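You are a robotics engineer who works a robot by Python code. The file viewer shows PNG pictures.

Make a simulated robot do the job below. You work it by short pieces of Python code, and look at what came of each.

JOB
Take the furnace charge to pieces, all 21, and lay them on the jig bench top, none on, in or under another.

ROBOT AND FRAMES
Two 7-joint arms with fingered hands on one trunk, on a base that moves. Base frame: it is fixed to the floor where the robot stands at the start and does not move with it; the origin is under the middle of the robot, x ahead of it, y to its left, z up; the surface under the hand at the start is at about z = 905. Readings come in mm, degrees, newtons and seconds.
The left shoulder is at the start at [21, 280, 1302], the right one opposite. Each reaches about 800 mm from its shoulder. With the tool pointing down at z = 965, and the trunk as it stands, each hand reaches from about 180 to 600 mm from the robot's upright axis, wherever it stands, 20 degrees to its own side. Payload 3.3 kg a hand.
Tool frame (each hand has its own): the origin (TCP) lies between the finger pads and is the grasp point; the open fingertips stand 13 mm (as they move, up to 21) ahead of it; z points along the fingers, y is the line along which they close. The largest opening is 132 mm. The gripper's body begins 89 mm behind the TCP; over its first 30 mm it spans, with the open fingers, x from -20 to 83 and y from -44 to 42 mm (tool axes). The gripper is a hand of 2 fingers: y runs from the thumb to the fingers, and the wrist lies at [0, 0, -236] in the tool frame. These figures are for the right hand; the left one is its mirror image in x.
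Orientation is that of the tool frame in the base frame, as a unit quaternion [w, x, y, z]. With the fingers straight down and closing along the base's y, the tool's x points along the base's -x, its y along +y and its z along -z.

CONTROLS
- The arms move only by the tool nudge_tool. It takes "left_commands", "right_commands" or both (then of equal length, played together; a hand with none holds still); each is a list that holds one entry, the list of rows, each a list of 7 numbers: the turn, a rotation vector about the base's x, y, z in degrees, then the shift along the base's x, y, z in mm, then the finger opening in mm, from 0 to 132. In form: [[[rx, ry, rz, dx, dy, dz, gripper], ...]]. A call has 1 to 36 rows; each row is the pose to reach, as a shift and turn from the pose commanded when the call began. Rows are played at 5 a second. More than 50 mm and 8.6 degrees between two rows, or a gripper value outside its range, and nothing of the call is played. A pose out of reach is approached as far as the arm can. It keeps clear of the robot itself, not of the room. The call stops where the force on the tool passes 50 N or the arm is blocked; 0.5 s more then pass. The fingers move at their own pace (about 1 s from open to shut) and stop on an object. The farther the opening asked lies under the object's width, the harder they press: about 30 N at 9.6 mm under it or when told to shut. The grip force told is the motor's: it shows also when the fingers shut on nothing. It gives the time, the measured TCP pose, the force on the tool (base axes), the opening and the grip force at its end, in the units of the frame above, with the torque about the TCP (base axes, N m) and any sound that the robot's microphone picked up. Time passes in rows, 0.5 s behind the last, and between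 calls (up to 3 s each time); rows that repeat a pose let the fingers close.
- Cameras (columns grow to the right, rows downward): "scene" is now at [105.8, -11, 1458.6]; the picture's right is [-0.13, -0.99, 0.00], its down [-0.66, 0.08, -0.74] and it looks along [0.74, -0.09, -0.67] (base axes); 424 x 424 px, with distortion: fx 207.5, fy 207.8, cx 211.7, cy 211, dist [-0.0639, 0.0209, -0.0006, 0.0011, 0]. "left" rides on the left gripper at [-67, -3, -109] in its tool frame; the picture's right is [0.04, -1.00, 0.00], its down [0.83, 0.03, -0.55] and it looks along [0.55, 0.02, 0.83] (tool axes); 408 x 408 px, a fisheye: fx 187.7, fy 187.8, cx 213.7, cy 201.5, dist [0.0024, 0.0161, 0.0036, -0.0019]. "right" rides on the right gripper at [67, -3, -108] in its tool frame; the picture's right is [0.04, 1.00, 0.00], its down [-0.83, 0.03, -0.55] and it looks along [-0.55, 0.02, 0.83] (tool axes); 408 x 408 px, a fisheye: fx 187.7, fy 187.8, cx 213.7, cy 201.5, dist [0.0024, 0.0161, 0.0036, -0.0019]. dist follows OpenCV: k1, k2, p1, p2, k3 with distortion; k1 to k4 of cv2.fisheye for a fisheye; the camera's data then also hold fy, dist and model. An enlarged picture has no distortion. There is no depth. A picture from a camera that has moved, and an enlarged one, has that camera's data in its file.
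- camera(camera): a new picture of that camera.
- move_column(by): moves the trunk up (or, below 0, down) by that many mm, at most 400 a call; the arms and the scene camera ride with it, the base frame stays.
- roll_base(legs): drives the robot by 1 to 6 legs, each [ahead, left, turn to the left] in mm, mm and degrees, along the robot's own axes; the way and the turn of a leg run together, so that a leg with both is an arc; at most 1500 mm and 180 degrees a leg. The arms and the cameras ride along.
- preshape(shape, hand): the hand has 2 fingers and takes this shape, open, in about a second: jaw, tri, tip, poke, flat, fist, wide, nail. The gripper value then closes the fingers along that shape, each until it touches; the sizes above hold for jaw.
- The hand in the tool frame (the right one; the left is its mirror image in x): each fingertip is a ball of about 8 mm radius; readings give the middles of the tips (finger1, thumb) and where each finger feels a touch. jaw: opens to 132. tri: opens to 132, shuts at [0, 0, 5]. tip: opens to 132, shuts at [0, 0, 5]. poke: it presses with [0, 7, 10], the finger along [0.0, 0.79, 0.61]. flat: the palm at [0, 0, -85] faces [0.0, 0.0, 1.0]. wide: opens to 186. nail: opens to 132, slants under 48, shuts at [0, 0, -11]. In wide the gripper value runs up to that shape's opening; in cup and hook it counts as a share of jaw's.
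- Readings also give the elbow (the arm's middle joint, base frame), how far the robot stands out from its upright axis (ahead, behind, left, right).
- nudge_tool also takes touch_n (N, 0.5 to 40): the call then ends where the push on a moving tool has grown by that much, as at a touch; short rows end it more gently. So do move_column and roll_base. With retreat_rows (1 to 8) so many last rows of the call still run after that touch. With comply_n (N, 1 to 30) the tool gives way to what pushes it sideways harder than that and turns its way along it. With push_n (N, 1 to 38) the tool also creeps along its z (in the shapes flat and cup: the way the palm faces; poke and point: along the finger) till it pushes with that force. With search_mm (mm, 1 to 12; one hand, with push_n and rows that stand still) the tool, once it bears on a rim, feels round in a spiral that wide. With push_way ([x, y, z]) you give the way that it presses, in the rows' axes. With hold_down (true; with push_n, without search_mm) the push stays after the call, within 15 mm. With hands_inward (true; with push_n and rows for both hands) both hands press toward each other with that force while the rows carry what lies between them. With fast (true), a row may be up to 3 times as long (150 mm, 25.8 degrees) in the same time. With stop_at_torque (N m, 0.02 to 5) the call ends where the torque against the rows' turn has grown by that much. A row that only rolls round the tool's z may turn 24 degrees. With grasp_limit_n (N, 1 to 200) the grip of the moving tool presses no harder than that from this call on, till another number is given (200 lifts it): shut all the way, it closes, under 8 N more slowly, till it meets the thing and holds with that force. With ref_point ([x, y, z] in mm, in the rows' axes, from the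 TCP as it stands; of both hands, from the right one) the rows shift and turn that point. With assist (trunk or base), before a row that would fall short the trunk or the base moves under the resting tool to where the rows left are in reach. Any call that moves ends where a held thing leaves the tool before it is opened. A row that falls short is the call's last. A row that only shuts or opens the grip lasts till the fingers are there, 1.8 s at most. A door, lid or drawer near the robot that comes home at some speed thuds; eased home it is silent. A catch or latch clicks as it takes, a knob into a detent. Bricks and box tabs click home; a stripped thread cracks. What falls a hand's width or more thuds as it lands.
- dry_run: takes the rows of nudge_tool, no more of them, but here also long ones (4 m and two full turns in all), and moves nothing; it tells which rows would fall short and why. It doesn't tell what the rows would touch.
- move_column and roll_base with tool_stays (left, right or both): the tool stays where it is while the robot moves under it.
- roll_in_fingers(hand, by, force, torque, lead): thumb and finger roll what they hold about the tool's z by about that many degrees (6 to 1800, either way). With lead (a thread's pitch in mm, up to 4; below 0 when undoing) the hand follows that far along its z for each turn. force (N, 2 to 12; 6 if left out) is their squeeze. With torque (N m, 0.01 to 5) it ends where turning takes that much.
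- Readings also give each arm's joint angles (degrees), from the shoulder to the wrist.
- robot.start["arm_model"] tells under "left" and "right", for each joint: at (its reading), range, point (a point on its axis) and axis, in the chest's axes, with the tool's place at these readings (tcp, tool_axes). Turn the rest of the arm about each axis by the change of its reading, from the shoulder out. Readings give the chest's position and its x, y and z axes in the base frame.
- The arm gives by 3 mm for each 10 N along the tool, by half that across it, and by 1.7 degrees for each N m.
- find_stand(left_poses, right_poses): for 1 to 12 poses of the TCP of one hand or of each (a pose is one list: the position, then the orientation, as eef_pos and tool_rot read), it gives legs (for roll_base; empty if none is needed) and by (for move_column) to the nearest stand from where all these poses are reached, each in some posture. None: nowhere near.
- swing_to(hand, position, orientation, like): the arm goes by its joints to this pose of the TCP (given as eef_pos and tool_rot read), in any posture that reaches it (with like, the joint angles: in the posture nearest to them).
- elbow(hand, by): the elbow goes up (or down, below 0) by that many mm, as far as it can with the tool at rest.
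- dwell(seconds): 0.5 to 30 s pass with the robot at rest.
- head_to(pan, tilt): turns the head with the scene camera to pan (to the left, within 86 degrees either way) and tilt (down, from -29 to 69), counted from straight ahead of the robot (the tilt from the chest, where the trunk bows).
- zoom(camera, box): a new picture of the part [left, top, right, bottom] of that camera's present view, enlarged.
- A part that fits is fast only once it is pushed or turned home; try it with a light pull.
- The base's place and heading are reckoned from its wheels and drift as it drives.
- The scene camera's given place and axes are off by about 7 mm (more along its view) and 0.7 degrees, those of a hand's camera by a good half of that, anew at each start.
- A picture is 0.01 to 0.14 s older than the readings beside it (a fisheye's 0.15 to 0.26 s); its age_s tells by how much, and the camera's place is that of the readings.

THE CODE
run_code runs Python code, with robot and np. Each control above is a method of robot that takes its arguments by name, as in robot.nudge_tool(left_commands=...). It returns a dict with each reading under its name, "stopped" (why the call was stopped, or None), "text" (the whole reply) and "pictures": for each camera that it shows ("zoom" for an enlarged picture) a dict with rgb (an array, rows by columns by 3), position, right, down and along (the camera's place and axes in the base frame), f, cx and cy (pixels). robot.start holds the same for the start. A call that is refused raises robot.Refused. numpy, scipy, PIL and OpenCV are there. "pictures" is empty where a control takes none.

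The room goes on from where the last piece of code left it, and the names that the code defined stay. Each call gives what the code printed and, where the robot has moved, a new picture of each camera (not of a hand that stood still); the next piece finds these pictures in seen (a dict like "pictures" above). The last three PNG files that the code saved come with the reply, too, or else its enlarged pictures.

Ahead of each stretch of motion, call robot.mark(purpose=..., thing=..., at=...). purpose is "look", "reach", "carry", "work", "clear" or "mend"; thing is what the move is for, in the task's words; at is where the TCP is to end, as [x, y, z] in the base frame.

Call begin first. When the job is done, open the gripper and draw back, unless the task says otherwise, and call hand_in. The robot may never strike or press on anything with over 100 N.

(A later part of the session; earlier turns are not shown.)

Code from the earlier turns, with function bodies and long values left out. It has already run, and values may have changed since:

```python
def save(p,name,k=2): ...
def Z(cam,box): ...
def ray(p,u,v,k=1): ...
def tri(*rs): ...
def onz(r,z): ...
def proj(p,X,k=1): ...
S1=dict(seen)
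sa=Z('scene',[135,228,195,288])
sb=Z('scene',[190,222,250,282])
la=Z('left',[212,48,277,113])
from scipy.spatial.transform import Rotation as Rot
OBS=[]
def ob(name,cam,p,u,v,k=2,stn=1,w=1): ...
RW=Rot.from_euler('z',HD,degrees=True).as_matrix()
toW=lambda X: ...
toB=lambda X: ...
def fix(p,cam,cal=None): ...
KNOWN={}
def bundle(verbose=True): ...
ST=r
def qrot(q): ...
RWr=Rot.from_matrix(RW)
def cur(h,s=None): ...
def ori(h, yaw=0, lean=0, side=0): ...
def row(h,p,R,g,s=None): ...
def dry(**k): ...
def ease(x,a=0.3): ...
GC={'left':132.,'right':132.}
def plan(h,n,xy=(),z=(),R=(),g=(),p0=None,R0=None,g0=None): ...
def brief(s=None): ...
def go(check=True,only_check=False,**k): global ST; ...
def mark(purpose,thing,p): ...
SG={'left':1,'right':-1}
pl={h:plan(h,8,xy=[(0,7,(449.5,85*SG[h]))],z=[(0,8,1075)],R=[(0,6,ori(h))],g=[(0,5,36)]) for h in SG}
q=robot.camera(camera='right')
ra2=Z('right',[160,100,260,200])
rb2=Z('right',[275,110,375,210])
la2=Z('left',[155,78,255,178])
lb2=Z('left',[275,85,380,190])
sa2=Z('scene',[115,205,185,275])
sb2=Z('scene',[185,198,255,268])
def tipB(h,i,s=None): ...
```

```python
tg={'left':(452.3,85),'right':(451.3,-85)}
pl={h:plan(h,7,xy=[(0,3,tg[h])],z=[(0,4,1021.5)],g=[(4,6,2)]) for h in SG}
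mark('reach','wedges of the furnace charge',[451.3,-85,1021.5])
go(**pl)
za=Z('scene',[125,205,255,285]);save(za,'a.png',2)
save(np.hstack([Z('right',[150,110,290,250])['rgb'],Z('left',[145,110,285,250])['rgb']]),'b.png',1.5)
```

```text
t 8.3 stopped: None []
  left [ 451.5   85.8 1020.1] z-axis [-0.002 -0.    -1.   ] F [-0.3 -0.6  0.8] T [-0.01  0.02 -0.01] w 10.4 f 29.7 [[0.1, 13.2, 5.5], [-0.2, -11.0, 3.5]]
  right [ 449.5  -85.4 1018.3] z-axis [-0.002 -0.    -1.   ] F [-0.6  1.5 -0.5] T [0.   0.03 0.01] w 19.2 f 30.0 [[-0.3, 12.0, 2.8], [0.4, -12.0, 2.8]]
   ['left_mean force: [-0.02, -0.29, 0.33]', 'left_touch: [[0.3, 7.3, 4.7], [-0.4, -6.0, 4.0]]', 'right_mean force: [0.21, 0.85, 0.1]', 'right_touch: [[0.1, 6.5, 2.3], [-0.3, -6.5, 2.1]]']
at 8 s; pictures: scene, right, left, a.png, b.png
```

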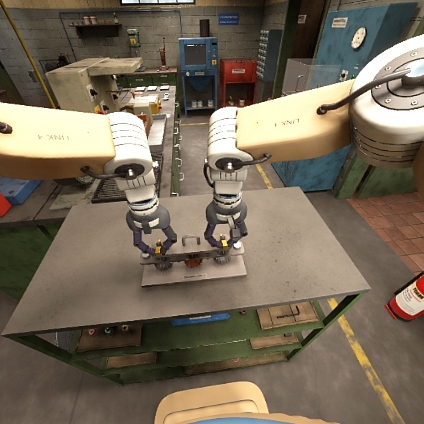

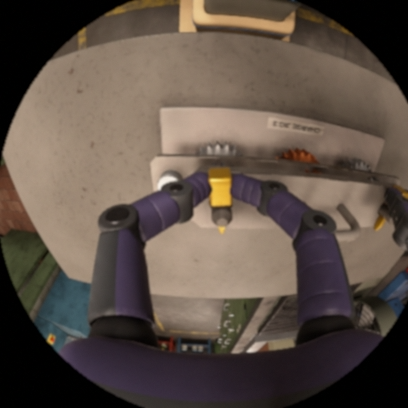

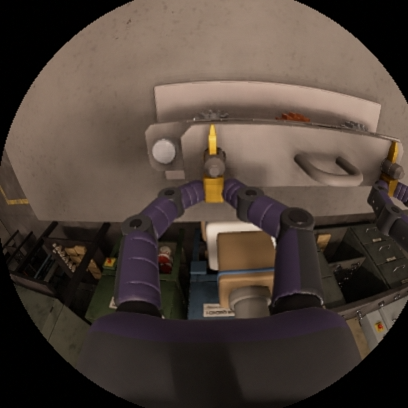

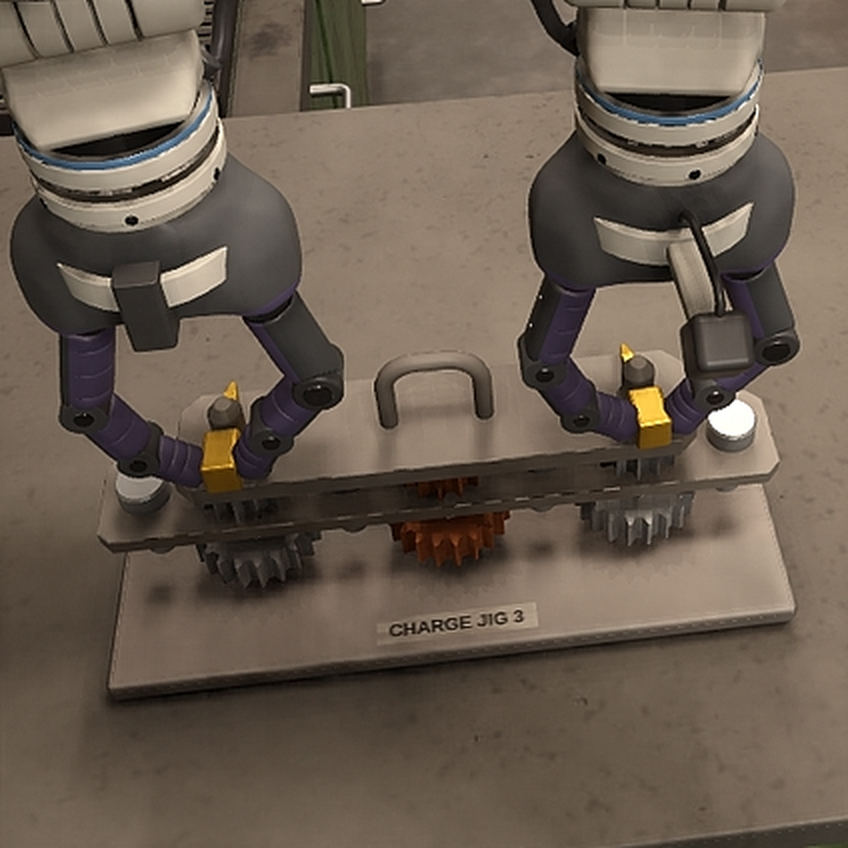

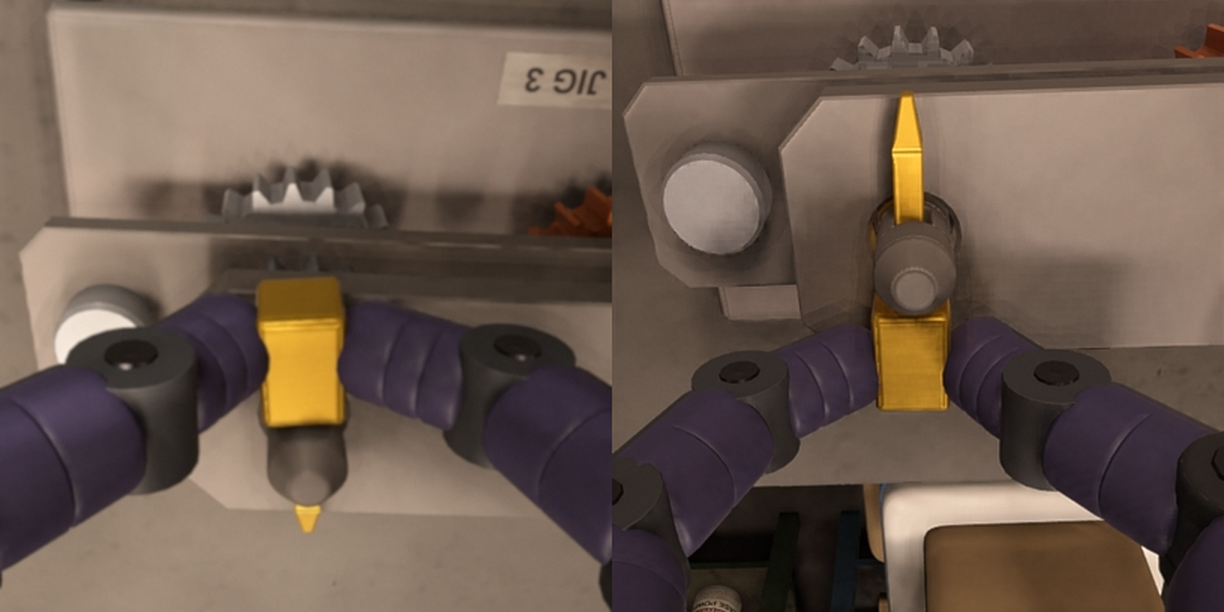

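```python
CMD={'left':(np.array([452.1,86.2,1021.1]),ori('left')),'right':(np.array([451.9,-85.8,1018.7]),ori('right'))}
def meas(h,s=None):
    s=s or ST
    return toW(s[h+'_eef_pos']),RWr.inv()*qrot(s[h+'_tool_rot'])
def cur(h,s=None):
    if s is not None: return meas(h,s)
    return CMD[h][0].copy(),CMD[h][1]
_go=go
def go(**k):
    rows={h:k[h] for h in SG if h in k}
    s=_go(**k)
    if k.get('only_check'): return
    for h in rows:
        CMD[h]=(rows[h][-1][0].copy(),rows[h][-1][1])
        if s['stopped'] or 'push_n' in k or 'comply_n' in k: CMD[h]=meas(h)
    print('   cmd-meas',{h:CMD[h][0]-meas(h)[0] for h in rows})
    return s
pl={h:plan(h,8,xy=[(0,8,CMD[h][0][:2]+[-44,0])],z=[(0,4,CMD[h][0][2]+0.5)]) for h in SG}
mark('work','wedges of the furnace charge',[408,-85.8,1019])
go(**pl,touch_n=25)
za=Z('scene',[125,205,255,285]);save(za,'a.png',2)
save(np.hstack([Z('right',[150,110,290,250])['rgb'],Z('left',[145,110,285,250])['rgb']]),'b.png',1.5)
```

```text
t 10.6 stopped: None []
  left [ 407.4   85.7 1021.8] z-axis [-0.002 -0.    -1.   ] F [-0.7 -0.5  0.5] T [ 0.   -0.01  0.06] w 10.3 f 30.3 [[0.1, 13.2, 5.5], [-0.2, -11.0, 3.5]]
  right [ 406.7  -86.9 1019.7] z-axis [-0.002 -0.    -1.   ] F [ 0.9 -0.7 -0.4] T [ 0.    0.   -0.02] w 19.0 f 29.8 [[-0.3, 12.0, 2.8], [0.4, -12.0, 2.8]]
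   ['left_touch: [[-0.3, 8.4, 5.4], [0.3, -6.2, 3.8]]', 'right_touch: [[0.0, 7.9, 2.0], [0.0, -7.6, 2.0]]']
   cmd-meas {'left': array([ 0.7,  0.5, -0.2]), 'right': array([ 1.2,  1.1, -0.5])}
at 11 s; pictures: scene, right, left, a.png, b.png
```

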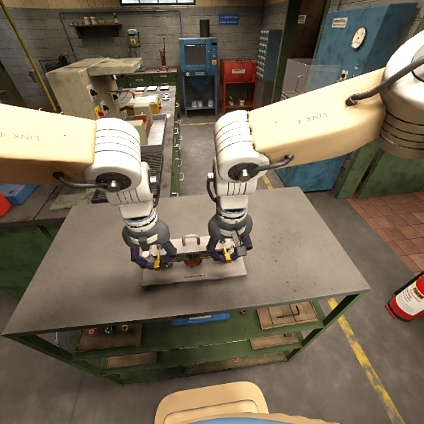

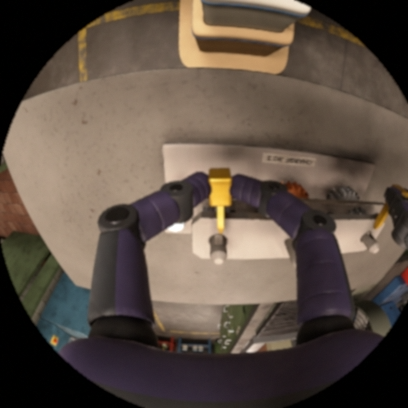

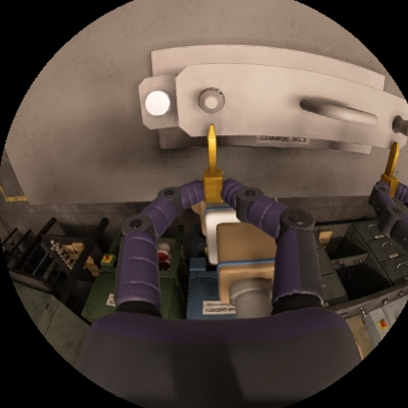

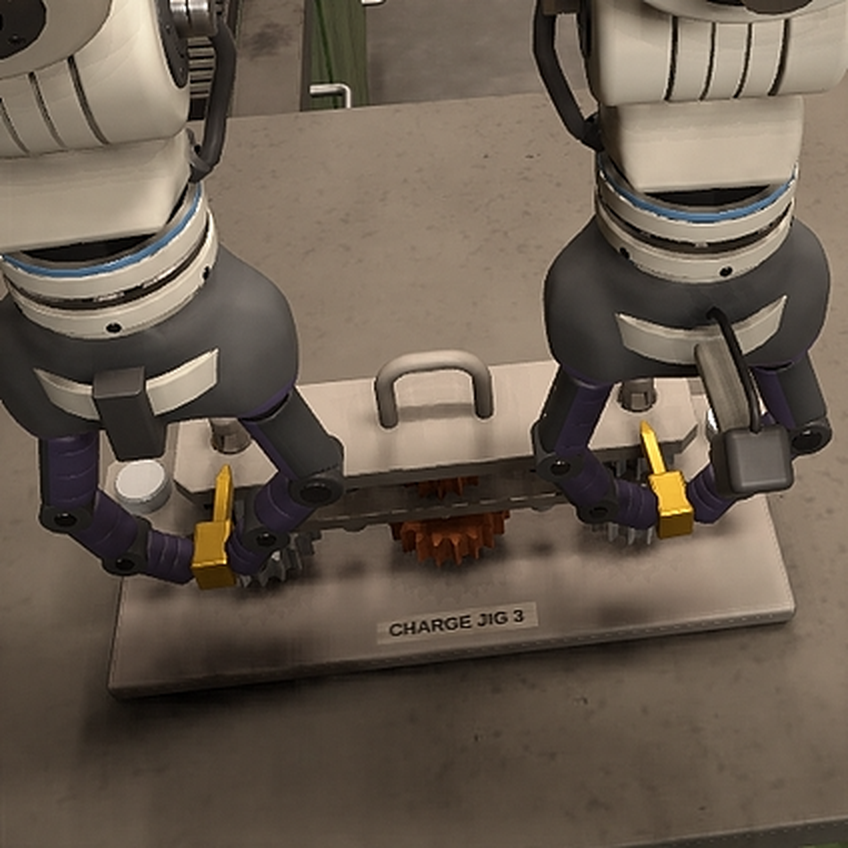

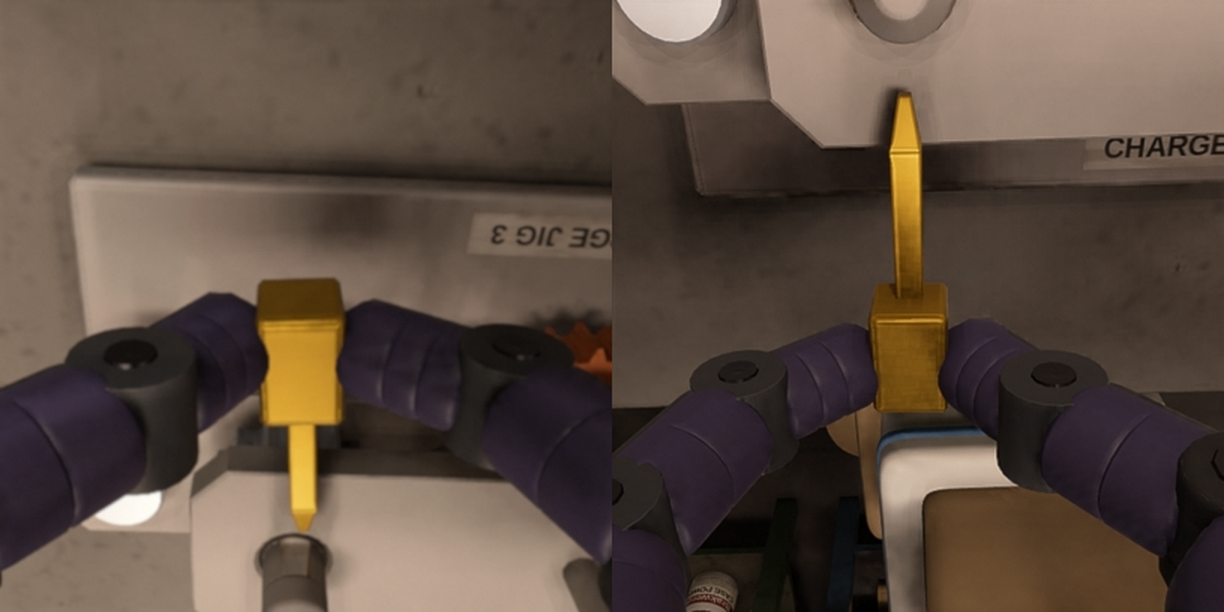

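```python
def W(p,cam,u,v,z,k=1): return toW(onz(ray(fix(p,cam),u,v,k),z))
def TW(*o): 
    X,e=tri(*[ray(fix(p,cam),u,v,k) for p,cam,u,v,k in o]); return toW(X),e
for uv in [(3,334),(71,204),(299,187),(370,288)]: print(uv,W(S1['scene'],'scene',*uv,906))
print(TW((S1['scene'],'scene',3,334,1),(S1['left'],'left',110,139,1),(S1['right'],'right',386,125,1)))
print(TW((S1['scene'],'scene',370,288,1),(S1['left'],'left',387,144,1),(S1['right'],'right',90,98,1)))
# bench spots seen by scene and left
print(TW((sb2,'scene',1288-848,231,2),(lb2,'left',1150-816,179,2)))
print(TW((sa,'scene',97,808,2),(la,'left',146,692,2)), W(sa,'scene',104,835,906,2), W(sb,'scene',1645-848,757,906,2))
for h,sg in SG.items():
    for tgt in [([575,230*sg,935],90,25),([590,230*sg,915],90,25),([590,230*sg,1050],90,25),([380,420*sg,915],90,25),([480,420*sg,915],90,25),([375,200*sg,915],90,25),([380,430*sg,920],0,0)]:
        print(h,tgt,dry(**{h:[([450,100*sg,1100],ori(h,45,12),40),(tgt[0],ori(h,*tgt[1:]),40)]}).split('\n')[0])
```

```text
(3, 334) [330.6 487.2 906. ]
(71, 204) [834.8 504.8 906. ]
(299, 187) [ 808.9 -487.8  906. ]
(370, 288) [ 325.7 -482.5  906. ]
(array([334.2, 492.5, 901. ]), array([1.5, 1. , 2.1]))
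(array([ 326.4, -481.4,  910.7]), array([2.9, 4. , 1.3]))
(array([549.4, -71.9, 995.4]), array([31.4, 31.4]))
(array([415.3, 149.6, 919.8]), array([0.2, 0.2])) [416.9 151.9 906. ] [ 415.  -148.4  906. ]
left ([575, 230, 935], 90, 25) left hand would fall short: row 2 (row 2: joint 3 at its end (1 is at the shoulder); short by 36.0 mm and 6.0 degrees; the last pose is in reach with the trunk moved by -50.0 mm; with assist the robot looks for a place from which the rows are in reach)
left ([590, 230, 915], 90, 25) left hand would fall short: row 2 (row 2: joint 3 at its end (1 is at the shoulder); short by 79.0 mm and 14.0 degrees; the last pose is in reach with the trunk moved by -150.0 mm; with assist the robot looks for a place from which the rows are in reach)
left ([590, 230, 1050], 90, 25) left hand would fall short: row 2 (row 2: joint 3 at its end (1 is at the shoulder); short by 56.0 mm and 13.0 degrees; no clear posture reaches the last pose from here; it does with the base 100.0 mm ahead and 0.0 to the left; it does with the tool turned by [-4.0, -13.0, 6.0] degrees about the base axes; with assist the robot looks for a place from which the rows are in reach)
left ([380, 420, 915], 90, 25) every row is in reach
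left ([480, 420, 915], 90, 25) every row is in reach
left ([375, 200, 915], 90, 25) every row is in reach
left ([380, 430, 920], 0, 0) every row is in reach
right ([575, -230, 935], 90, 25) right hand would fall short: row 2 (row 2: joint 3 at its end (1 is at the shoulder); short by 17.0 mm and 3.0 degrees; the last pose is in reach with the trunk moved by -50.0 mm; with assist the robot looks for a place from which the rows are in reach)
right ([590, -230, 915], 90, 25) right hand would fall short: row 2 (row 2: joint 3 at its end (1 is at the shoulder); short by 37.0 mm and 7.0 degrees; the last pose is in reach with the trunk moved by -150.0 mm; with assist the robot looks for a place from which the rows are in reach)
right ([590, -230, 1050], 90, 25) right hand would fall short: row 2 (row 2: joint 3 at its end (1 is at the shoulder); short by 20.0 mm and 4.0 degrees; no clear posture reaches the last pose from here; it does with the base 100.0 mm ahead and 0.0 to the left; it does with the tool turned by [-4.0, -13.0, -6.0] degrees about the base axes; with assist the robot looks for a place from which the rows are in reach)
right ([380, -420, 915], 90, 25) every row is in reach
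right ([480, -420, 915], 90, 25) every row is in reach
right ([375, -200, 915], 90, 25) every row is in reach
right ([380, -430, 920], 0, 0) every row is in reach
at 11 s; pictures: scene
```

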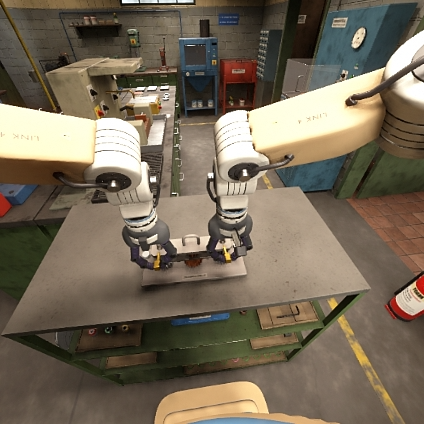

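```python
tg={'left':(370,182),'right':(370,-205)}
z0={h:CMD[h][0][2] for h in SG}
pl={h:plan(h,8,xy=[(0,3,(375,CMD[h][0][1])),(1,7,tg[h])],z=[(2,8,z0[h]-92)],R=[(1,8,ori(h,45))]) for h in SG}
mark('carry','wedges of the furnace charge',[370,-205,919])
go(**pl)
pl={h:[(CMD[h][0]+[0,0,-2.5*i],CMD[h][1],GC[h]) for i in range(1,8)] for h in SG}
go(**pl,touch_n=2.5)
print(ST['text'])
save(np.hstack([Z('right',[130,90,310,270])['rgb'],Z('left',[125,90,305,270])['rgb']]),'b.png',1.5)
```

```text
t 12.9 stopped: stopped in row 8 (right hand): the held thing left the tool; the commanded pose is now the measured one ['stopped in row 8 (right hand): the held thing left the tool; the commanded pose is now the measured one']
  left [367.5 181.3 930.3] z-axis [-0.005  0.001 -1.   ] F [-0.6 -0.1  0.1] T [-0.    0.01 -0.01] w 10.3 f 30.0 [[0.1, 13.2, 5.5], [-0.2, -11.0, 3.5]]
  right [ 369.2 -207.8  928.8] z-axis [-0.005  0.004 -1.   ] F [-0.3 -0.9  0.4] T [0. 0. 0.] w 1.2 f 0.0 [[-0.5, 8.0, 4.7], [0.3, -10.0, 4.8]]
   ['left_touch: [[-0.2, 7.6, 4.4], [0.2, -6.1, 4.7]]']
   cmd-meas {'left': array([0., 0., 0.]), 'right': array([0., 0., 0.])}
t 14.5 stopped: stopped in row 5 (right hand): the force on the tool changed by as much as was asked; the commanded pose now lies on the row's line, as far along as the tool got []
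  left [365.2 182.2 922.8] z-axis [-0.004 -0.    -1.   ] F [0.4 1.  0. ] T [ 0.04 -0.02  0.01] w 9.9 f 29.8 [[0.1, 13.2, 5.5], [-0.2, -11.0, 3.5]]
  right [ 370.5 -208.1  918.6] z-axis [-0.005  0.004 -1.   ] F [0.2 0.1 1.3] T [0.04 0.   0.02] w 0.0 f 29.5 [[-0.3, 5.3, 4.8], [-0.5, -4.2, 4.0]]
   ['left_touch: [[0.3, 8.4, 4.4], [0.1, -6.0, 4.4]]']
   cmd-meas {'left': array([0., 0., 0.]), 'right': array([0., 0., 0.])}
time: 14.5
left_eef_pos: [562.5, 281.1, 922.8]
left_tool_rot: [-0.002, -0.238, 0.971, 0.001]
left_wrist_force: [0.7, 0.8, 0.0]
left_ft_torque: [0.03, -0.03, 0.01]
left_grip_width: 9.9
left_finger_force: 29.8
left_shape: jaw
left_fingertips: [[0.1, 13.2, 5.5], [-0.2, -11.0, 3.5]]
left_touch: [[0.3, 8.4, 4.4], [0.1, -6.0, 4.4]]
left_joint angles: [100.9, 17.3, -124.4, 102.4, -57.6, 3.6, -52.5]
left_elbow: [552.7, 453.1, 1336.2]
right_eef_pos: [454.7, -94.1, 918.6]
right_tool_rot: [-0.001, -0.237, 0.971, 0.003]
right_wrist_force: [0.2, 0.0, 1.3]
right_ft_torque: [0.04, -0.01, 0.02]
right_grip_width: 0.0
right_finger_force: 29.5
right_shape: jaw
right_fingertips: [[-0.3, 5.3, 4.8], [-0.5, -4.2, 4.0]]
right_joint angles: [102.3, 20.2, -127.9, 102.8, -54.6, 3.9, 35.7]
right_elbow: [339.1, -218.6, 1341.8]
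left joints allow a turn about the tool's z of: [120.0, -230.0]
right joints allow a turn about the tool's z of: [140.0, -210.0]
trunk travel left (down, up): [-581.0, 180.0]
robot x, y, heading: [160.1, 212.1, -16.8]
stands out: [442.0, 280.0, 411.0, 428.0]
chest position: [165.4, 209.5, 1298.3]
chest axes: [[0.9566, -0.2913, -0.0108], [0.2913, 0.9566, 0.0001], [0.0103, -0.0032, 0.9999]]
head pan, tilt: [-7.3, 41.9]
stopped in row 5 (right hand): the force on the tool changed by as much as was asked; the commanded pose now lies on the row's line, as far along as the tool got
at 14 s; pictures: scene, right, left, b.png
```

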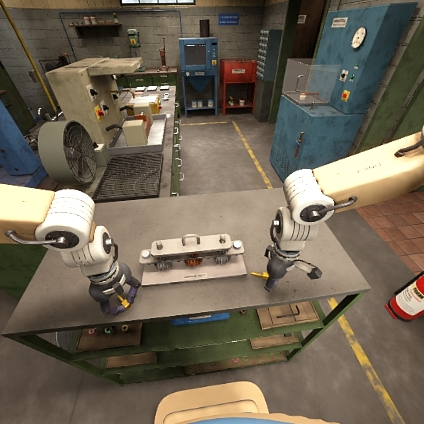

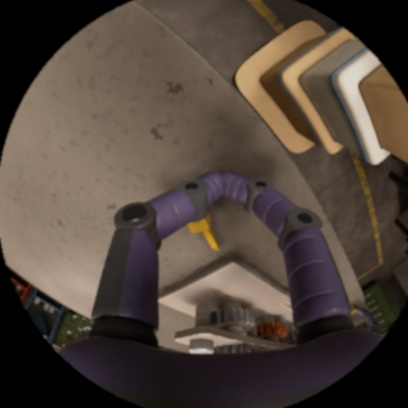

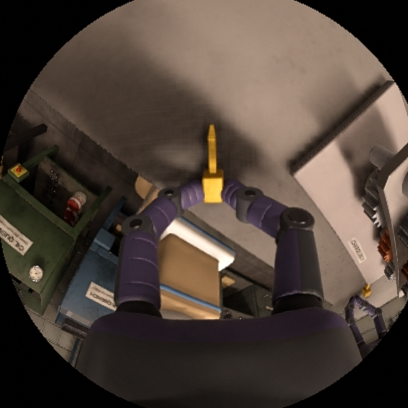

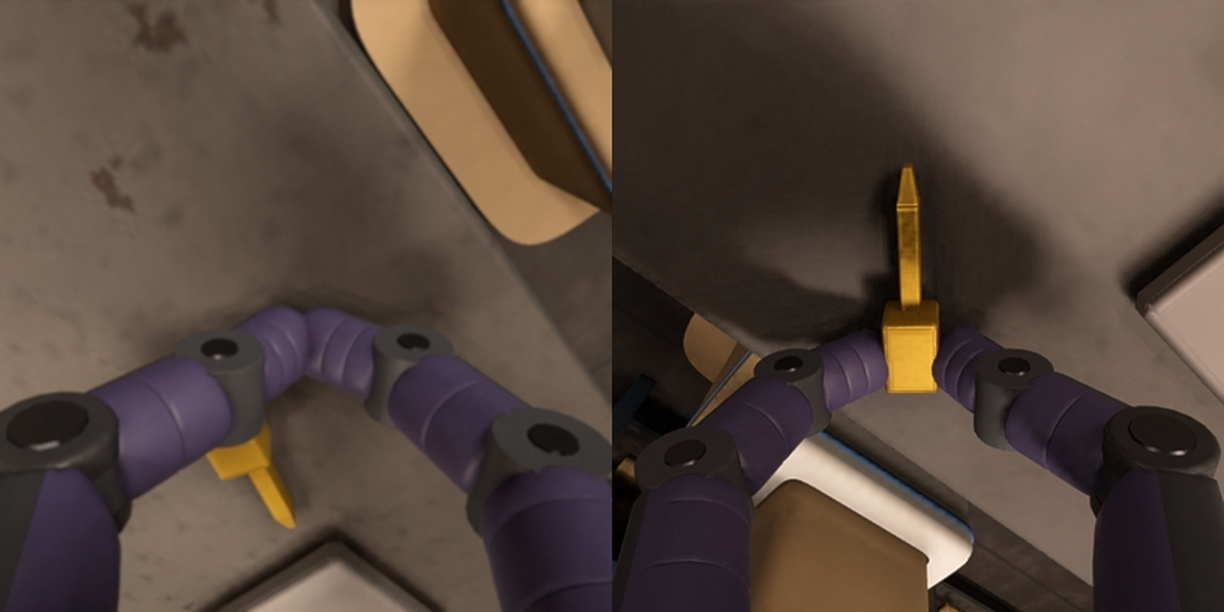

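```python
def onu(p,cam,u,v,U,k=2):
    o,d=ray(fix(p,cam),u,v,k); o=toW(o); d=d@RW
    return o+d*(U-o[0])/d[0]
print('bar',onu(sb2,'scene',945-848,459,471),onu(sb,'scene',880-848,190,471),TW((sb2,'scene',940-848,459,2),(lb2,'left',945-816,579,2)))
for nm,pp in {'tp FL':((sa2,'scene',476,613,2),(la2,'left',372,699,2)),'tp BL':((sa2,'scene',487,436,2),(la2,'left',351,355,2)),'tp Lend':((sa2,'scene',442,586,2),(la2,'left',324,655,2)),
 'tp FR':((sb2,'scene',1385-848,608,2),(ra2,'right',350,429,2)),'tp BR':((sb2,'scene',1346-848,439,2),(ra2,'right',347,762,2)),
 'tray FL':((sa2,'scene',327,709,2),(la2,'left',163,631,2)),'tray Lend':((sa2,'scene',302,688,2),(la2,'left',130,600,2)),'tray BL':((sa2,'scene',343,546,2),(la2,'left',119,350,2)),
 'tray FR':((sb2,'scene',1549-848,669,2),(ra2,'right',96,366,2))}.items(): print(nm,TW(*pp))
zz=Z('scene',[230,240,310,320]);save(zz,'a.png',2)
zs=Z('right',[150,260,310,380]);save(zs,'b.png',3)
zl=Z('left',[310,120,408,270]);save(zl,'c.png',3)
```

```text
bar [ 471.    -6.6 1041.8] [ 471.    -4.2 1042.9] (array([ 471.2,   -0.6, 1037.4]), array([5.6, 5.6]))
tp FL (array([ 447.5,  100.6, 1004.9]), array([0.6, 0.6]))
tp BL (array([ 496.6,  100.4, 1006.5]), array([0.7, 0.7]))
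tp Lend (array([ 455.2,  107.9, 1005.8]), array([0., 0.]))
tp FR (array([ 444.9,  -99.6, 1006.9]), array([0.1, 0.1]))
tp BR (array([ 495.6, -100.1, 1005.4]), array([0.3, 0.3]))
tray FL (array([449.5, 140.7, 972.8]), array([0.5, 0.5]))
tray Lend (array([455.4, 146.1, 973.5]), array([0.3, 0.3]))
tray BL (array([494.9, 140.8, 973.5]), array([1.1, 1.1]))
tray FR (array([ 446.9, -139.2,  974.3]), array([0.4, 0.4]))
at 14 s; pictures: a.png, b.png, c.png
```

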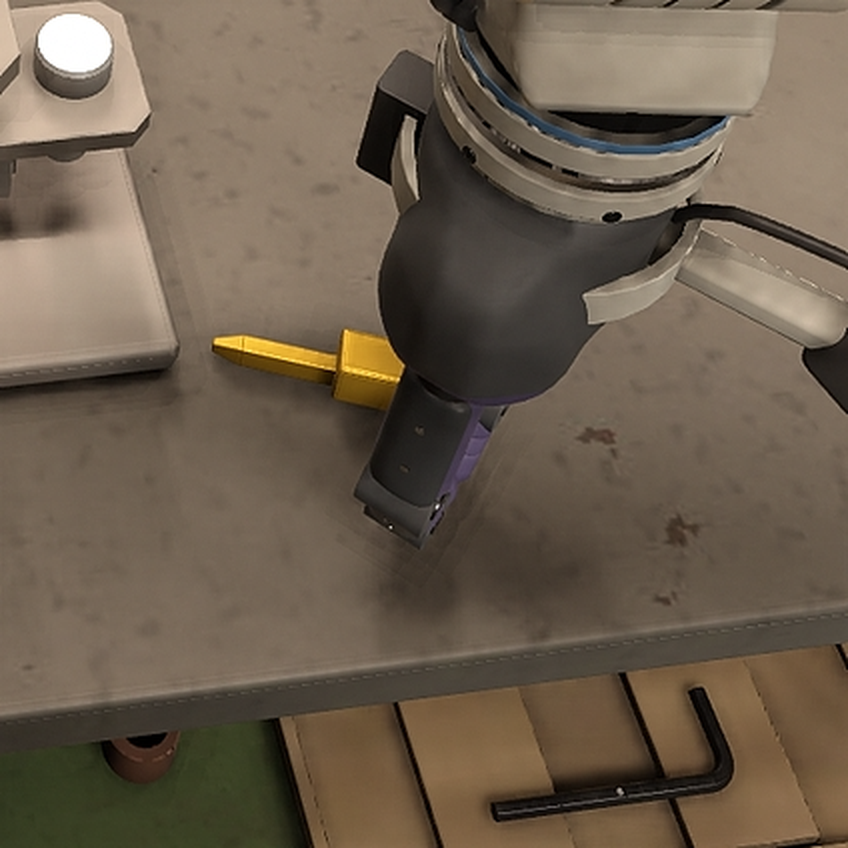

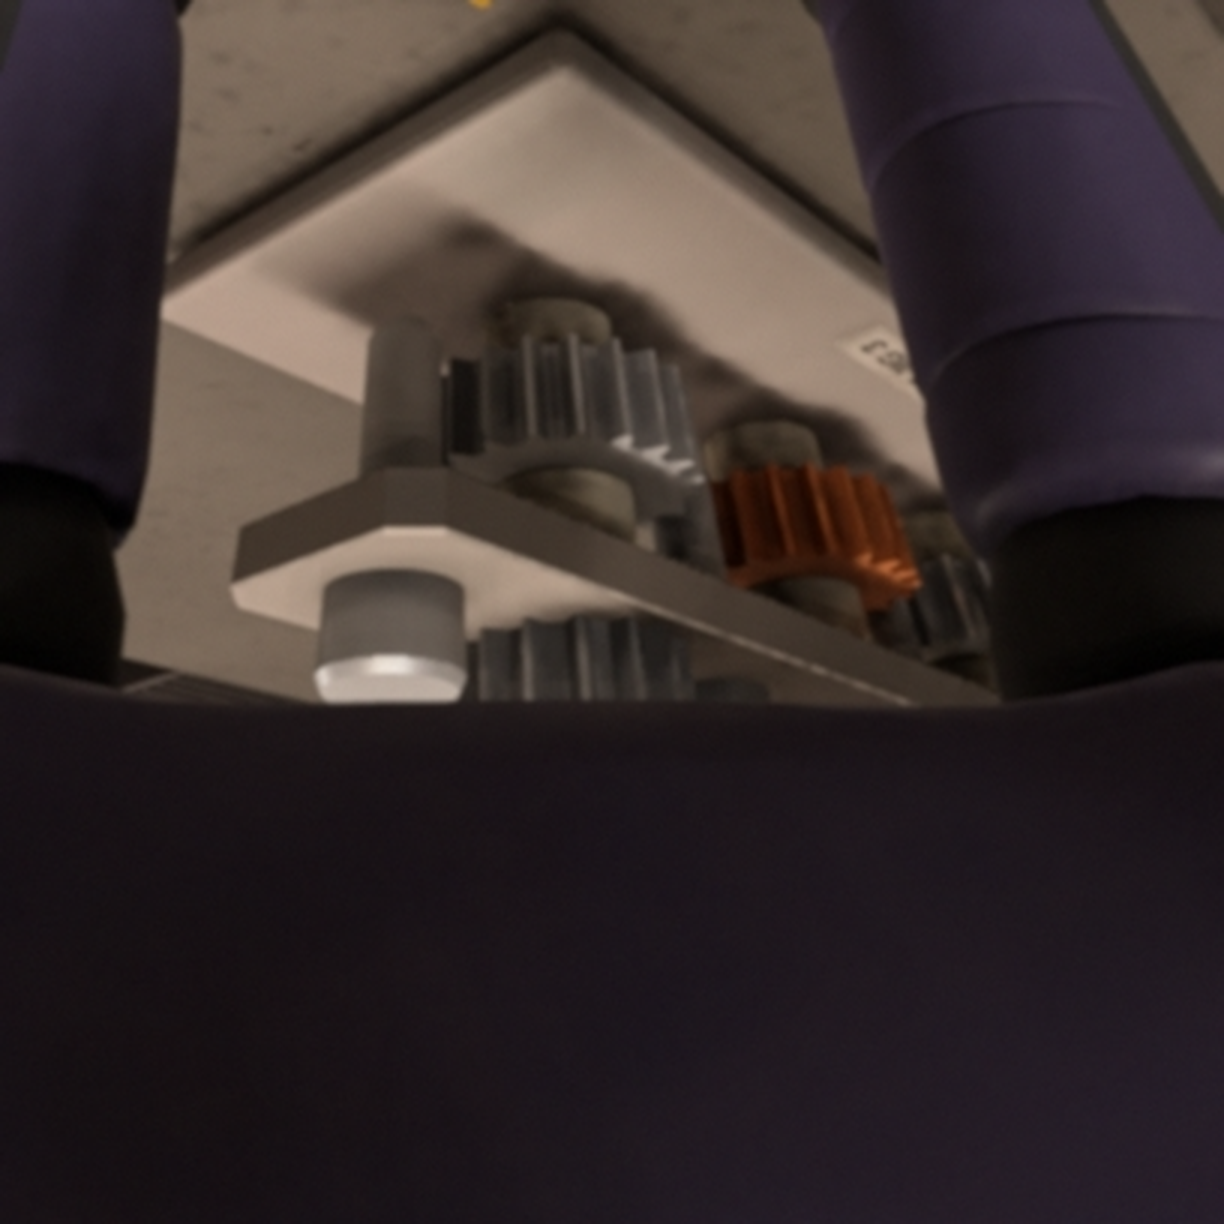

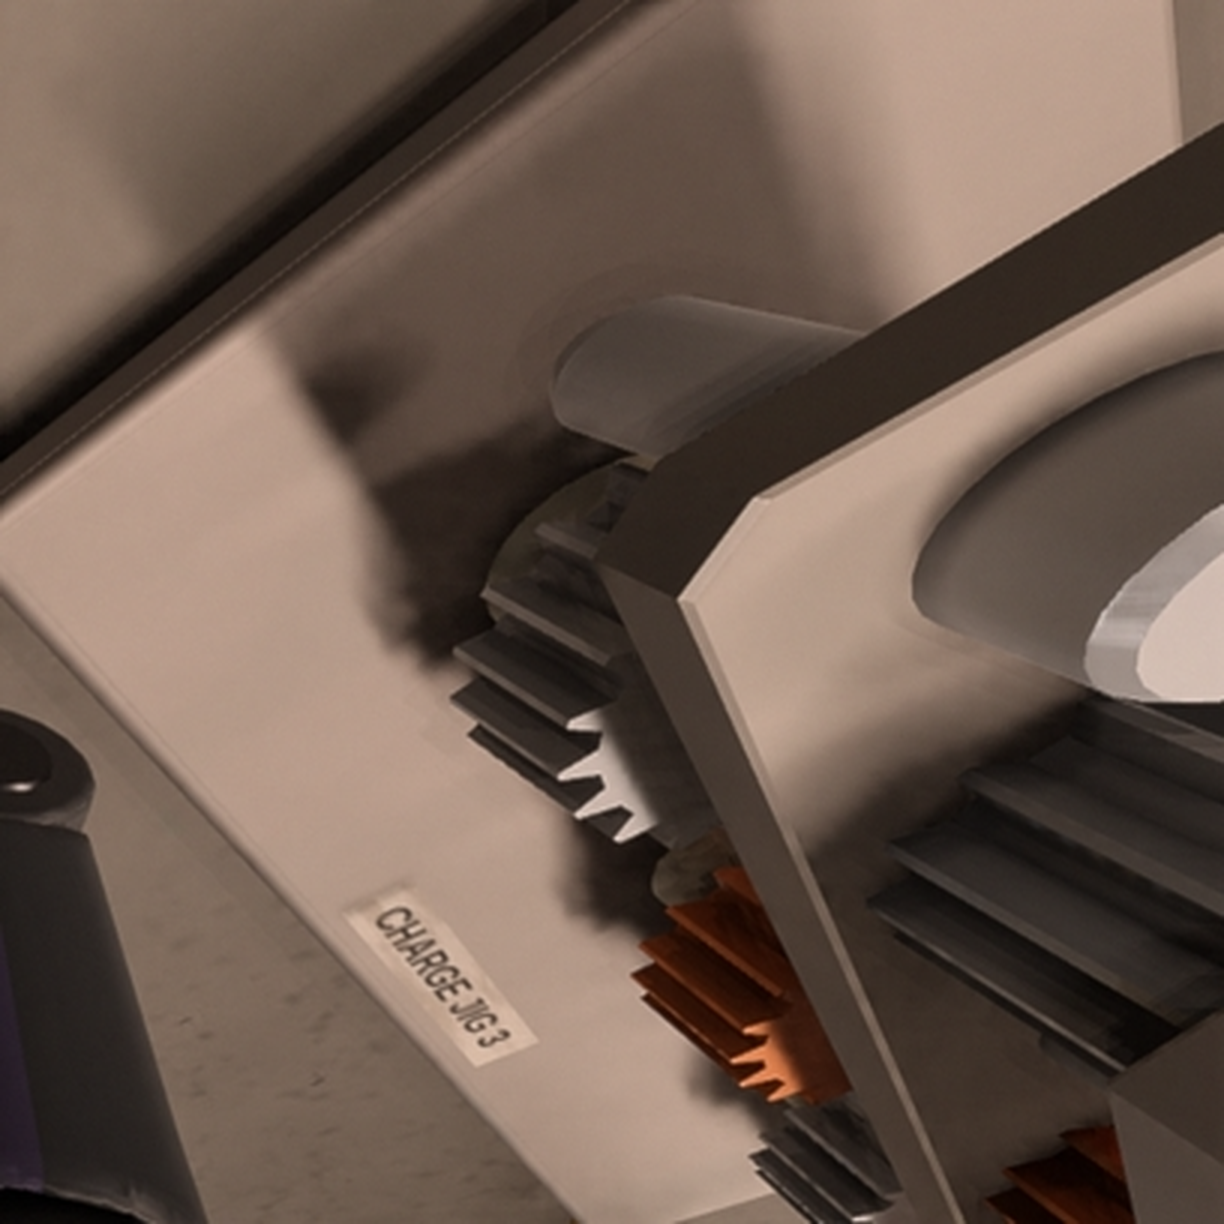

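```python
class Halt(Exception): pass
_go2=go
def go(**k):
    s=_go2(**k)
    if s and s['stopped'] and not('touch_n' in k and 'changed by as much' in s['stopped']): raise Halt(s['stopped'])
    return s
LE=25
OR={h:ori(h,90,LE) for h in SG}
def tcp(h,ball,R=None):
    R=OR[h] if R is None else R
    return np.array(ball,float)-R.apply([0,0,4.7])
hp=tcp('right',[471,0,1025])
pr=plan('right',15,z=[(0,7,1085),(10,15,hp[2])],xy=[(2,12,hp[:2])],R=[(2,11,OR['right'])],g=[(4,9,44)])
pl=plan('left',15,z=[(0,2,919.8),(4,12,1045)],xy=[(7,15,(465,200))],R=[(6,15,OR['left'])],g=[(2,4,34),(9,14,66)])
mark('reach','top plate of the furnace charge',hp)
go(left=pl,right=pr)
save(Z('scene',[105,200,265,330]),'a.png',2)
rz=Z('right',[130,100,310,280]);save(rz,'b.png',2)
lz=Z('left',[130,110,310,290]);save(lz,'c.png',2)
```

```text
t 18.5 stopped: None []
  left [ 465.9  199.1 1042.7] z-axis [ 0.    -0.424 -0.906] F [ 0.3 -0.5  1. ] T [-0.01 -0.01  0.03] w 66.2 f 0.0 [[0.1, 40.7, 5.0], [-0.3, -42.5, 5.0]]
  right [ 473.1   -0.7 1028.6] z-axis [-0.     0.428 -0.904] F [-0.8  1.3  0.7] T [-0.01  0.02 -0.03] w 43.0 f 0.1 [[0.0, 29.6, 4.8], [0.2, -29.9, 5.4]]
   cmd-meas {'left': array([-0.9,  0.9,  2.3]), 'right': array([-2.1, -1.3,  0.7])}
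at 19 s; pictures: scene, right, left, a.png, b.png, c.png
```

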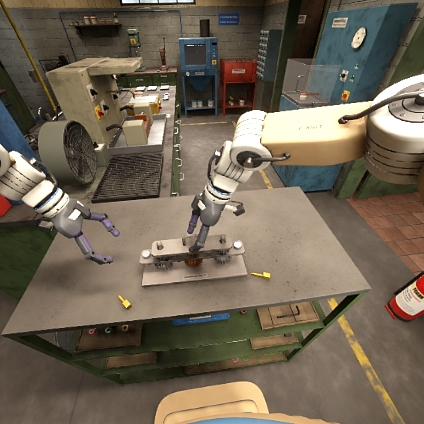

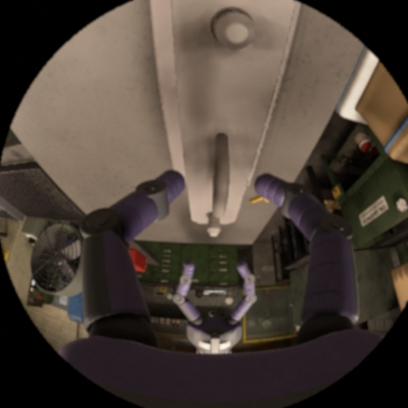

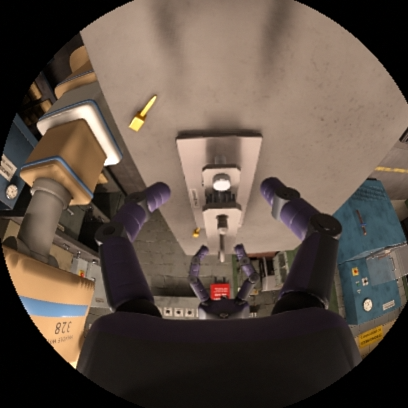

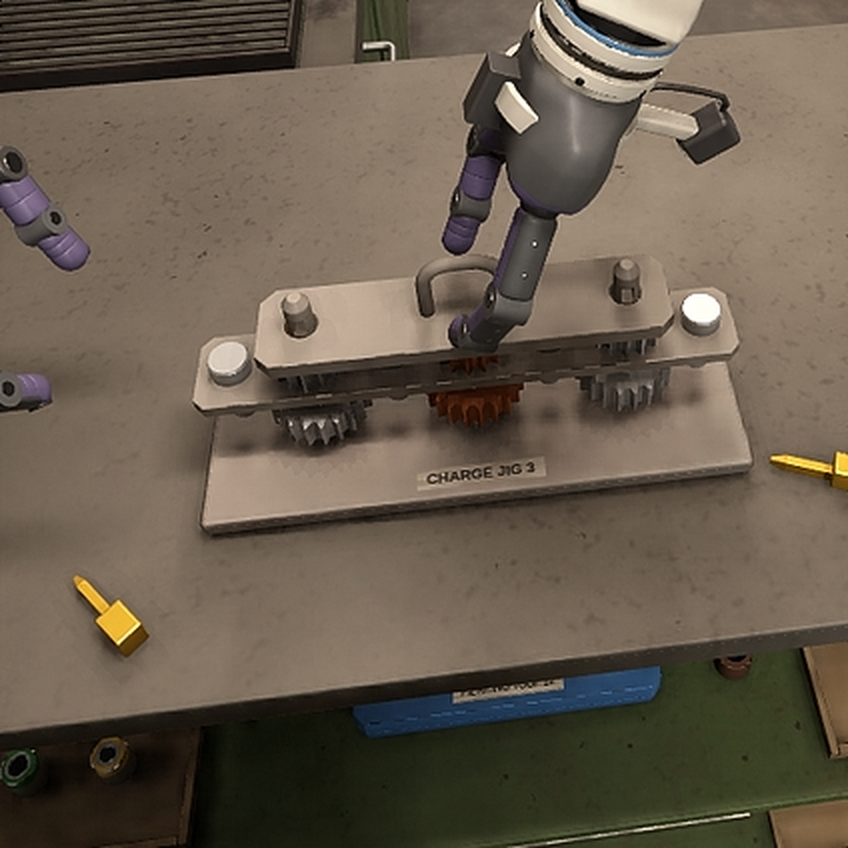

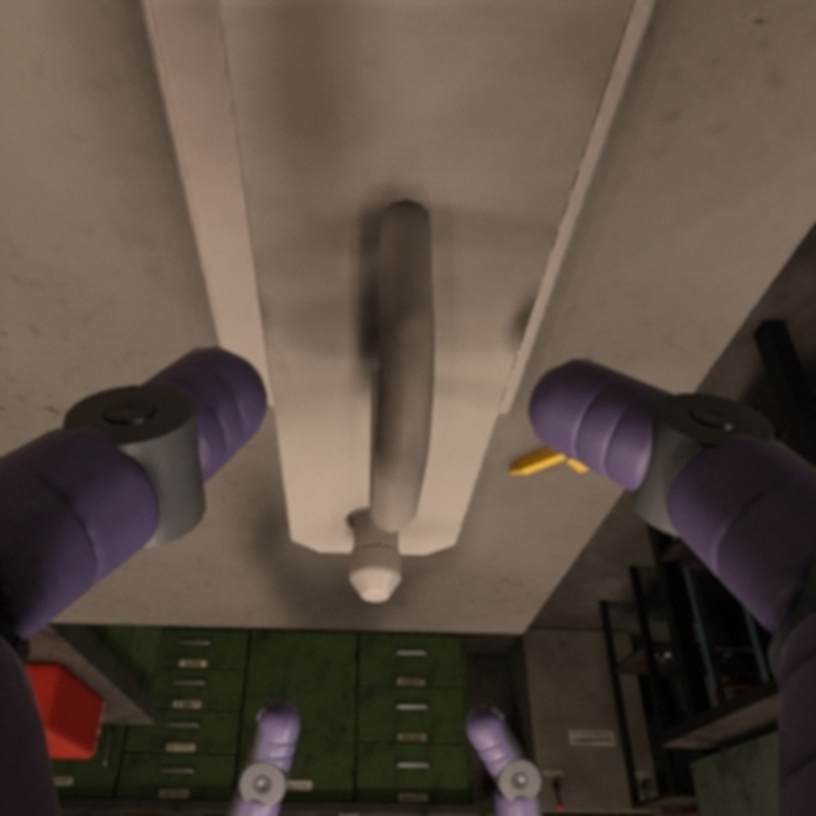

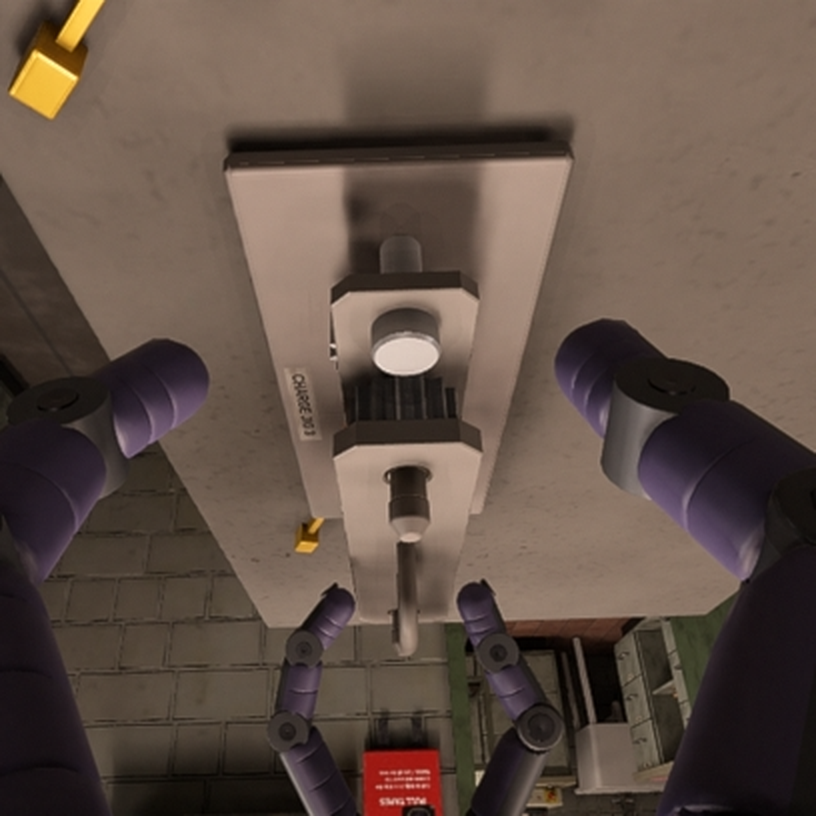

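```python
for n,u,v in [('pinL',405,354),('postL',410,537),('baseFL',227,167)]: ob(n,'left',lz,u,v)
for n,u,v in [('postL',375,595)]: ob(n,'right',rz,u,v)
rr=robot.camera(camera='right')['pictures']['right']; ob('postR','right',rr,237,33,k=1,w=.6)
KNOWN['tr0b']=tipB('right',0);KNOWN['tr1b']=tipB('right',1)
ob('tr0b','left',lz,337,605,w=.7);ob('tr1b','left',lz,476,602,w=.7)
PW=bundle()
print([ (toW(KNOWN[k]),proj(fix(lz,'left'),KNOWN[k],2)) for k in('tr0b','tr1b')])
print('bar',TW((lz,'left',405,645,2),(sb2,'scene',880-848,466,2)))
sc2=robot.camera(camera='scene')['pictures']['scene']
print('wedges',W(sc2,'scene',127,303,921),W(sc2,'scene',119,295,913),W(sc2,'scene',266,275,921),W(sc2,'scene',251,274,913))
for t in [(540,-300),(550,-300),(560,-300),(560,-260),(550,-330)]:
  for yaw in (90,80):
    print(t,yaw,dry(right=[([471,0,1080],OR['right'],0),([520,t[1],1050],ori('right',yaw,25),0),([t[0],t[1],940],ori('right',yaw,25),0)]).split('\n')[0][:150])
for t in [(540,310),(550,310),(560,290),(570,250)]:
  for yaw in (90,100):
    print(t,yaw,dry(left=[([471,0,1060],OR['left'],0),([520,t[1],1020],ori('left',yaw,25),0),([t[0],t[1],917],ori('left',yaw,25),0)]).split('\n')[0][:150])
```

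```text
scene [ 3.78  0.05 11.87 -0.42 -0.75  0.86] [2.57 2.36 1.73 0.24 0.26 0.16]
left [ 0.3  -0.58 -2.73  0.1   0.04  0.05] [0.66 0.54 0.73 0.08 0.13 0.09]
right [-4.84  3.17 13.77 -0.3   0.05  0.85] [0.45 0.51 0.73 0.06 0.08 0.14]
drift [3.1 0.5 0.1]
baseBR [ 529.1 -148.8  917.4] [0.7 0.9 1.5] [0.6 1.1 0.6 1.2 0.8]
baseFL [417.3 150.2 918.1] [0.5 0.5 0.8] [0.3 0.7 0.3 0.1 1.2 0.7 0.3]
baseFR [ 413.4 -146.9  917.4] [0.6 0.7 1.8] [1.3 1.1 3.7 0.5 0.5 0.6 0.9]
hL [ 472.8   20.2 1004.4] [0.6 0.5 1.1] [0.2 0.7 0.8 0.6 0.6 0.8 0.6]
hR [ 472.8  -20.1 1003.7] [0.5 0.5 1. ] [0.3 0.9 0.5 0.6 0.3 0.6]
pinL [474.9 128.  982.8] [0.4 0.5 0.8] [0.2 0.3 0.2 0.6 0.4 0.1]
pinR [ 470.9 -127.6  982.3] [0.9 0.8 2.1] [0.7 0.5 0.2 0.6 0.5 0.5]
postL [ 474.1   85.2 1026.9] [0.3 0.5 0.6] [0.3 0.3 0.3 0.9 0.5 0.1 0.6 0.5 1.3 0.8]
postR [ 471.8  -85.3 1025. ] [0.4 0.5 0.9] [0.7 0.7 0.8 0.8 0.7 0.4 0.4 0.1 0.4]
wL [ 456.2   85.4 1020. ] [0.4 0.5 0.9] [0.4 0.7 1.2 0.7 0.6 1.1 0.9 0.7]
wLtip [ 499.8   85.  1009.8] [0.5 0.5 0.9] [0.4 0.3 0.2 0.6 0.4 0.4 0.2]
wR [ 453.8  -84.9 1018.5] [0.5 0.5 0.9] [0.7 0.8 0.6 0.8 0.5 0.3 0.3]
wRtip [ 497.4  -85.2 1008.6] [0.5 0.5 1. ] [0.7 0.5 0.7 0.5 0.4 0.4 0.8]
[(array([ 443.5,    1.4, 1024.3]), array([337.8, 604.6])), (array([ 503. ,    1.4, 1023.6]), array([473.6, 599.1]))]
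bar (array([ 471.3,    7.1, 1043. ]), array([1.2, 1.2]))
wedges [369.8 182.9 921. ] [398.9 211.4 913. ] [ 399.5 -197.7  921. ] [ 413.3 -158.8  913. ]
(540, -300) 90 every row is in reach
(540, -300) 80 every row is in reach
(550, -300) 90 every row is in reach
(550, -300) 80 every row is in reach
(560, -300) 90 right hand would fall short: row 3 (row 3: joint 3 at its end (1 is at the shoulder); short by 20.0 mm and 0.0 degrees; the last pose is in reach with
(560, -300) 80 every row is in reach
(560, -260) 90 every row is in reach
(560, -260) 80 every row is in reach
(550, -330) 90 right hand would fall short: row 3 (row 3: joint 3 at its end (1 is at the shoulder); short by 19.0 mm and 0.0 degrees; the last pose is in reach with
(550, -330) 80 every row is in reach
(540, 310) 90 every row is in reach
(540, 310) 100 every row is in reach
(550, 310) 90 left hand would fall short: row 3 (row 3: joint 3 at its end (1 is at the shoulder); short by 23.0 mm and 0.0 degrees; the last pose is in reach with 
(550, 310) 100 every row is in reach
(560, 290) 90 left hand would fall short: row 3 (row 3: joint 3 at its end (1 is at the shoulder); short by 25.0 mm and 0.0 degrees; the last pose is in reach with 
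(560, 290) 100 every row is in reach
(570, 250) 90 left hand would fall short: row 3 (row 3: joint 3 at its end (1 is at the shoulder); short by 29.0 mm and 0.0 degrees; the last pose is in reach with 
(570, 250) 100 every row is in reach
at 19 s; pictures: scene
```

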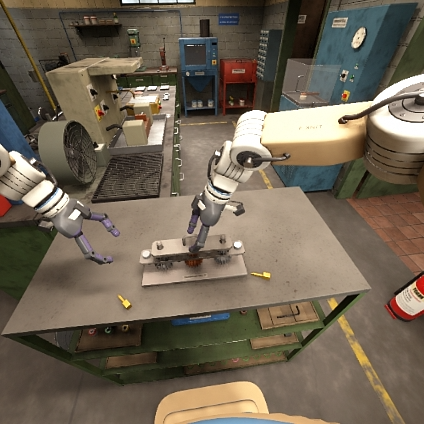

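```python
def sync(a=0.7):
    for h in SG:
        m=meas(h); CMD[h]=(CMD[h][0]+a*(m[0]-CMD[h][0]),CMD[h][1])
sync()
hp=tcp('right',[472.9,0,1025])
mark('reach','top plate of the furnace charge',hp)
go(right=plan('right',3,xy=[(0,1,hp[:2])],z=[(0,1,hp[2])],g=[(0,2,0)]),grasp_limit_n=20)
mark('carry','top plate of the furnace charge',hp+[0,0,56])
go(right=plan('right',9,z=[(0,9,hp[2]+56)]),touch_n=20)
save(Z('scene',[125,200,255,300]),'a.png',2)
rz=Z('right',[130,100,310,280]);lz=Z('left',[150,150,290,290]);save(np.hstack([rz['rgb'],lz['rgb']]),'b.png',2)
```

```text
t 20.7 stopped: None []
  left [ 466.   199.1 1042.5] z-axis [ 0.    -0.424 -0.906] F [0.9 0.2 0.1] T [-0.    0.01  0.  ] w 66.2 f 0.1 [[0.1, 40.7, 5.0], [-0.3, -42.5, 5.0]]
  right [ 472.    -2.  1029.1] z-axis [-0.     0.428 -0.904] F [ 0.5 -0.9 -0.6] T [0.01 0.01 0.02] w 0.0 f 20.1 [[-0.3, 5.7, 4.6], [-0.7, -4.3, 4.9]]
   ['left_mean force: [0.04, -0.11, -0.05]', 'right_mean force: [0.21, -0.3, -0.38]']
   cmd-meas {'right': array([ 0.9, -0. ,  0.2])}
t 23.7 stopped: None []
  left [ 466.1  199.1 1042.4] z-axis [-0.003 -0.424 -0.905] F [-0.1  0.4  0.3] T [-0.    0.01  0.  ] w 66.2 f 0.1 [[0.1, 40.7, 5.0], [-0.3, -42.5, 5.0]]
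  right [ 469.9   -0.2 1086.2] z-axis [-0.003  0.428 -0.904] F [-0.7  0.1 -8.2] T [-0.06 -0.01  0.  ] w 0.0 f 19.7 [[-0.1, 2.6, 3.3], [0.0, -5.2, 3.9]]
   cmd-meas {'right': array([ 3. , -1.8, -0.9])}
at 24 s; pictures: scene, right, a.png, b.png
```

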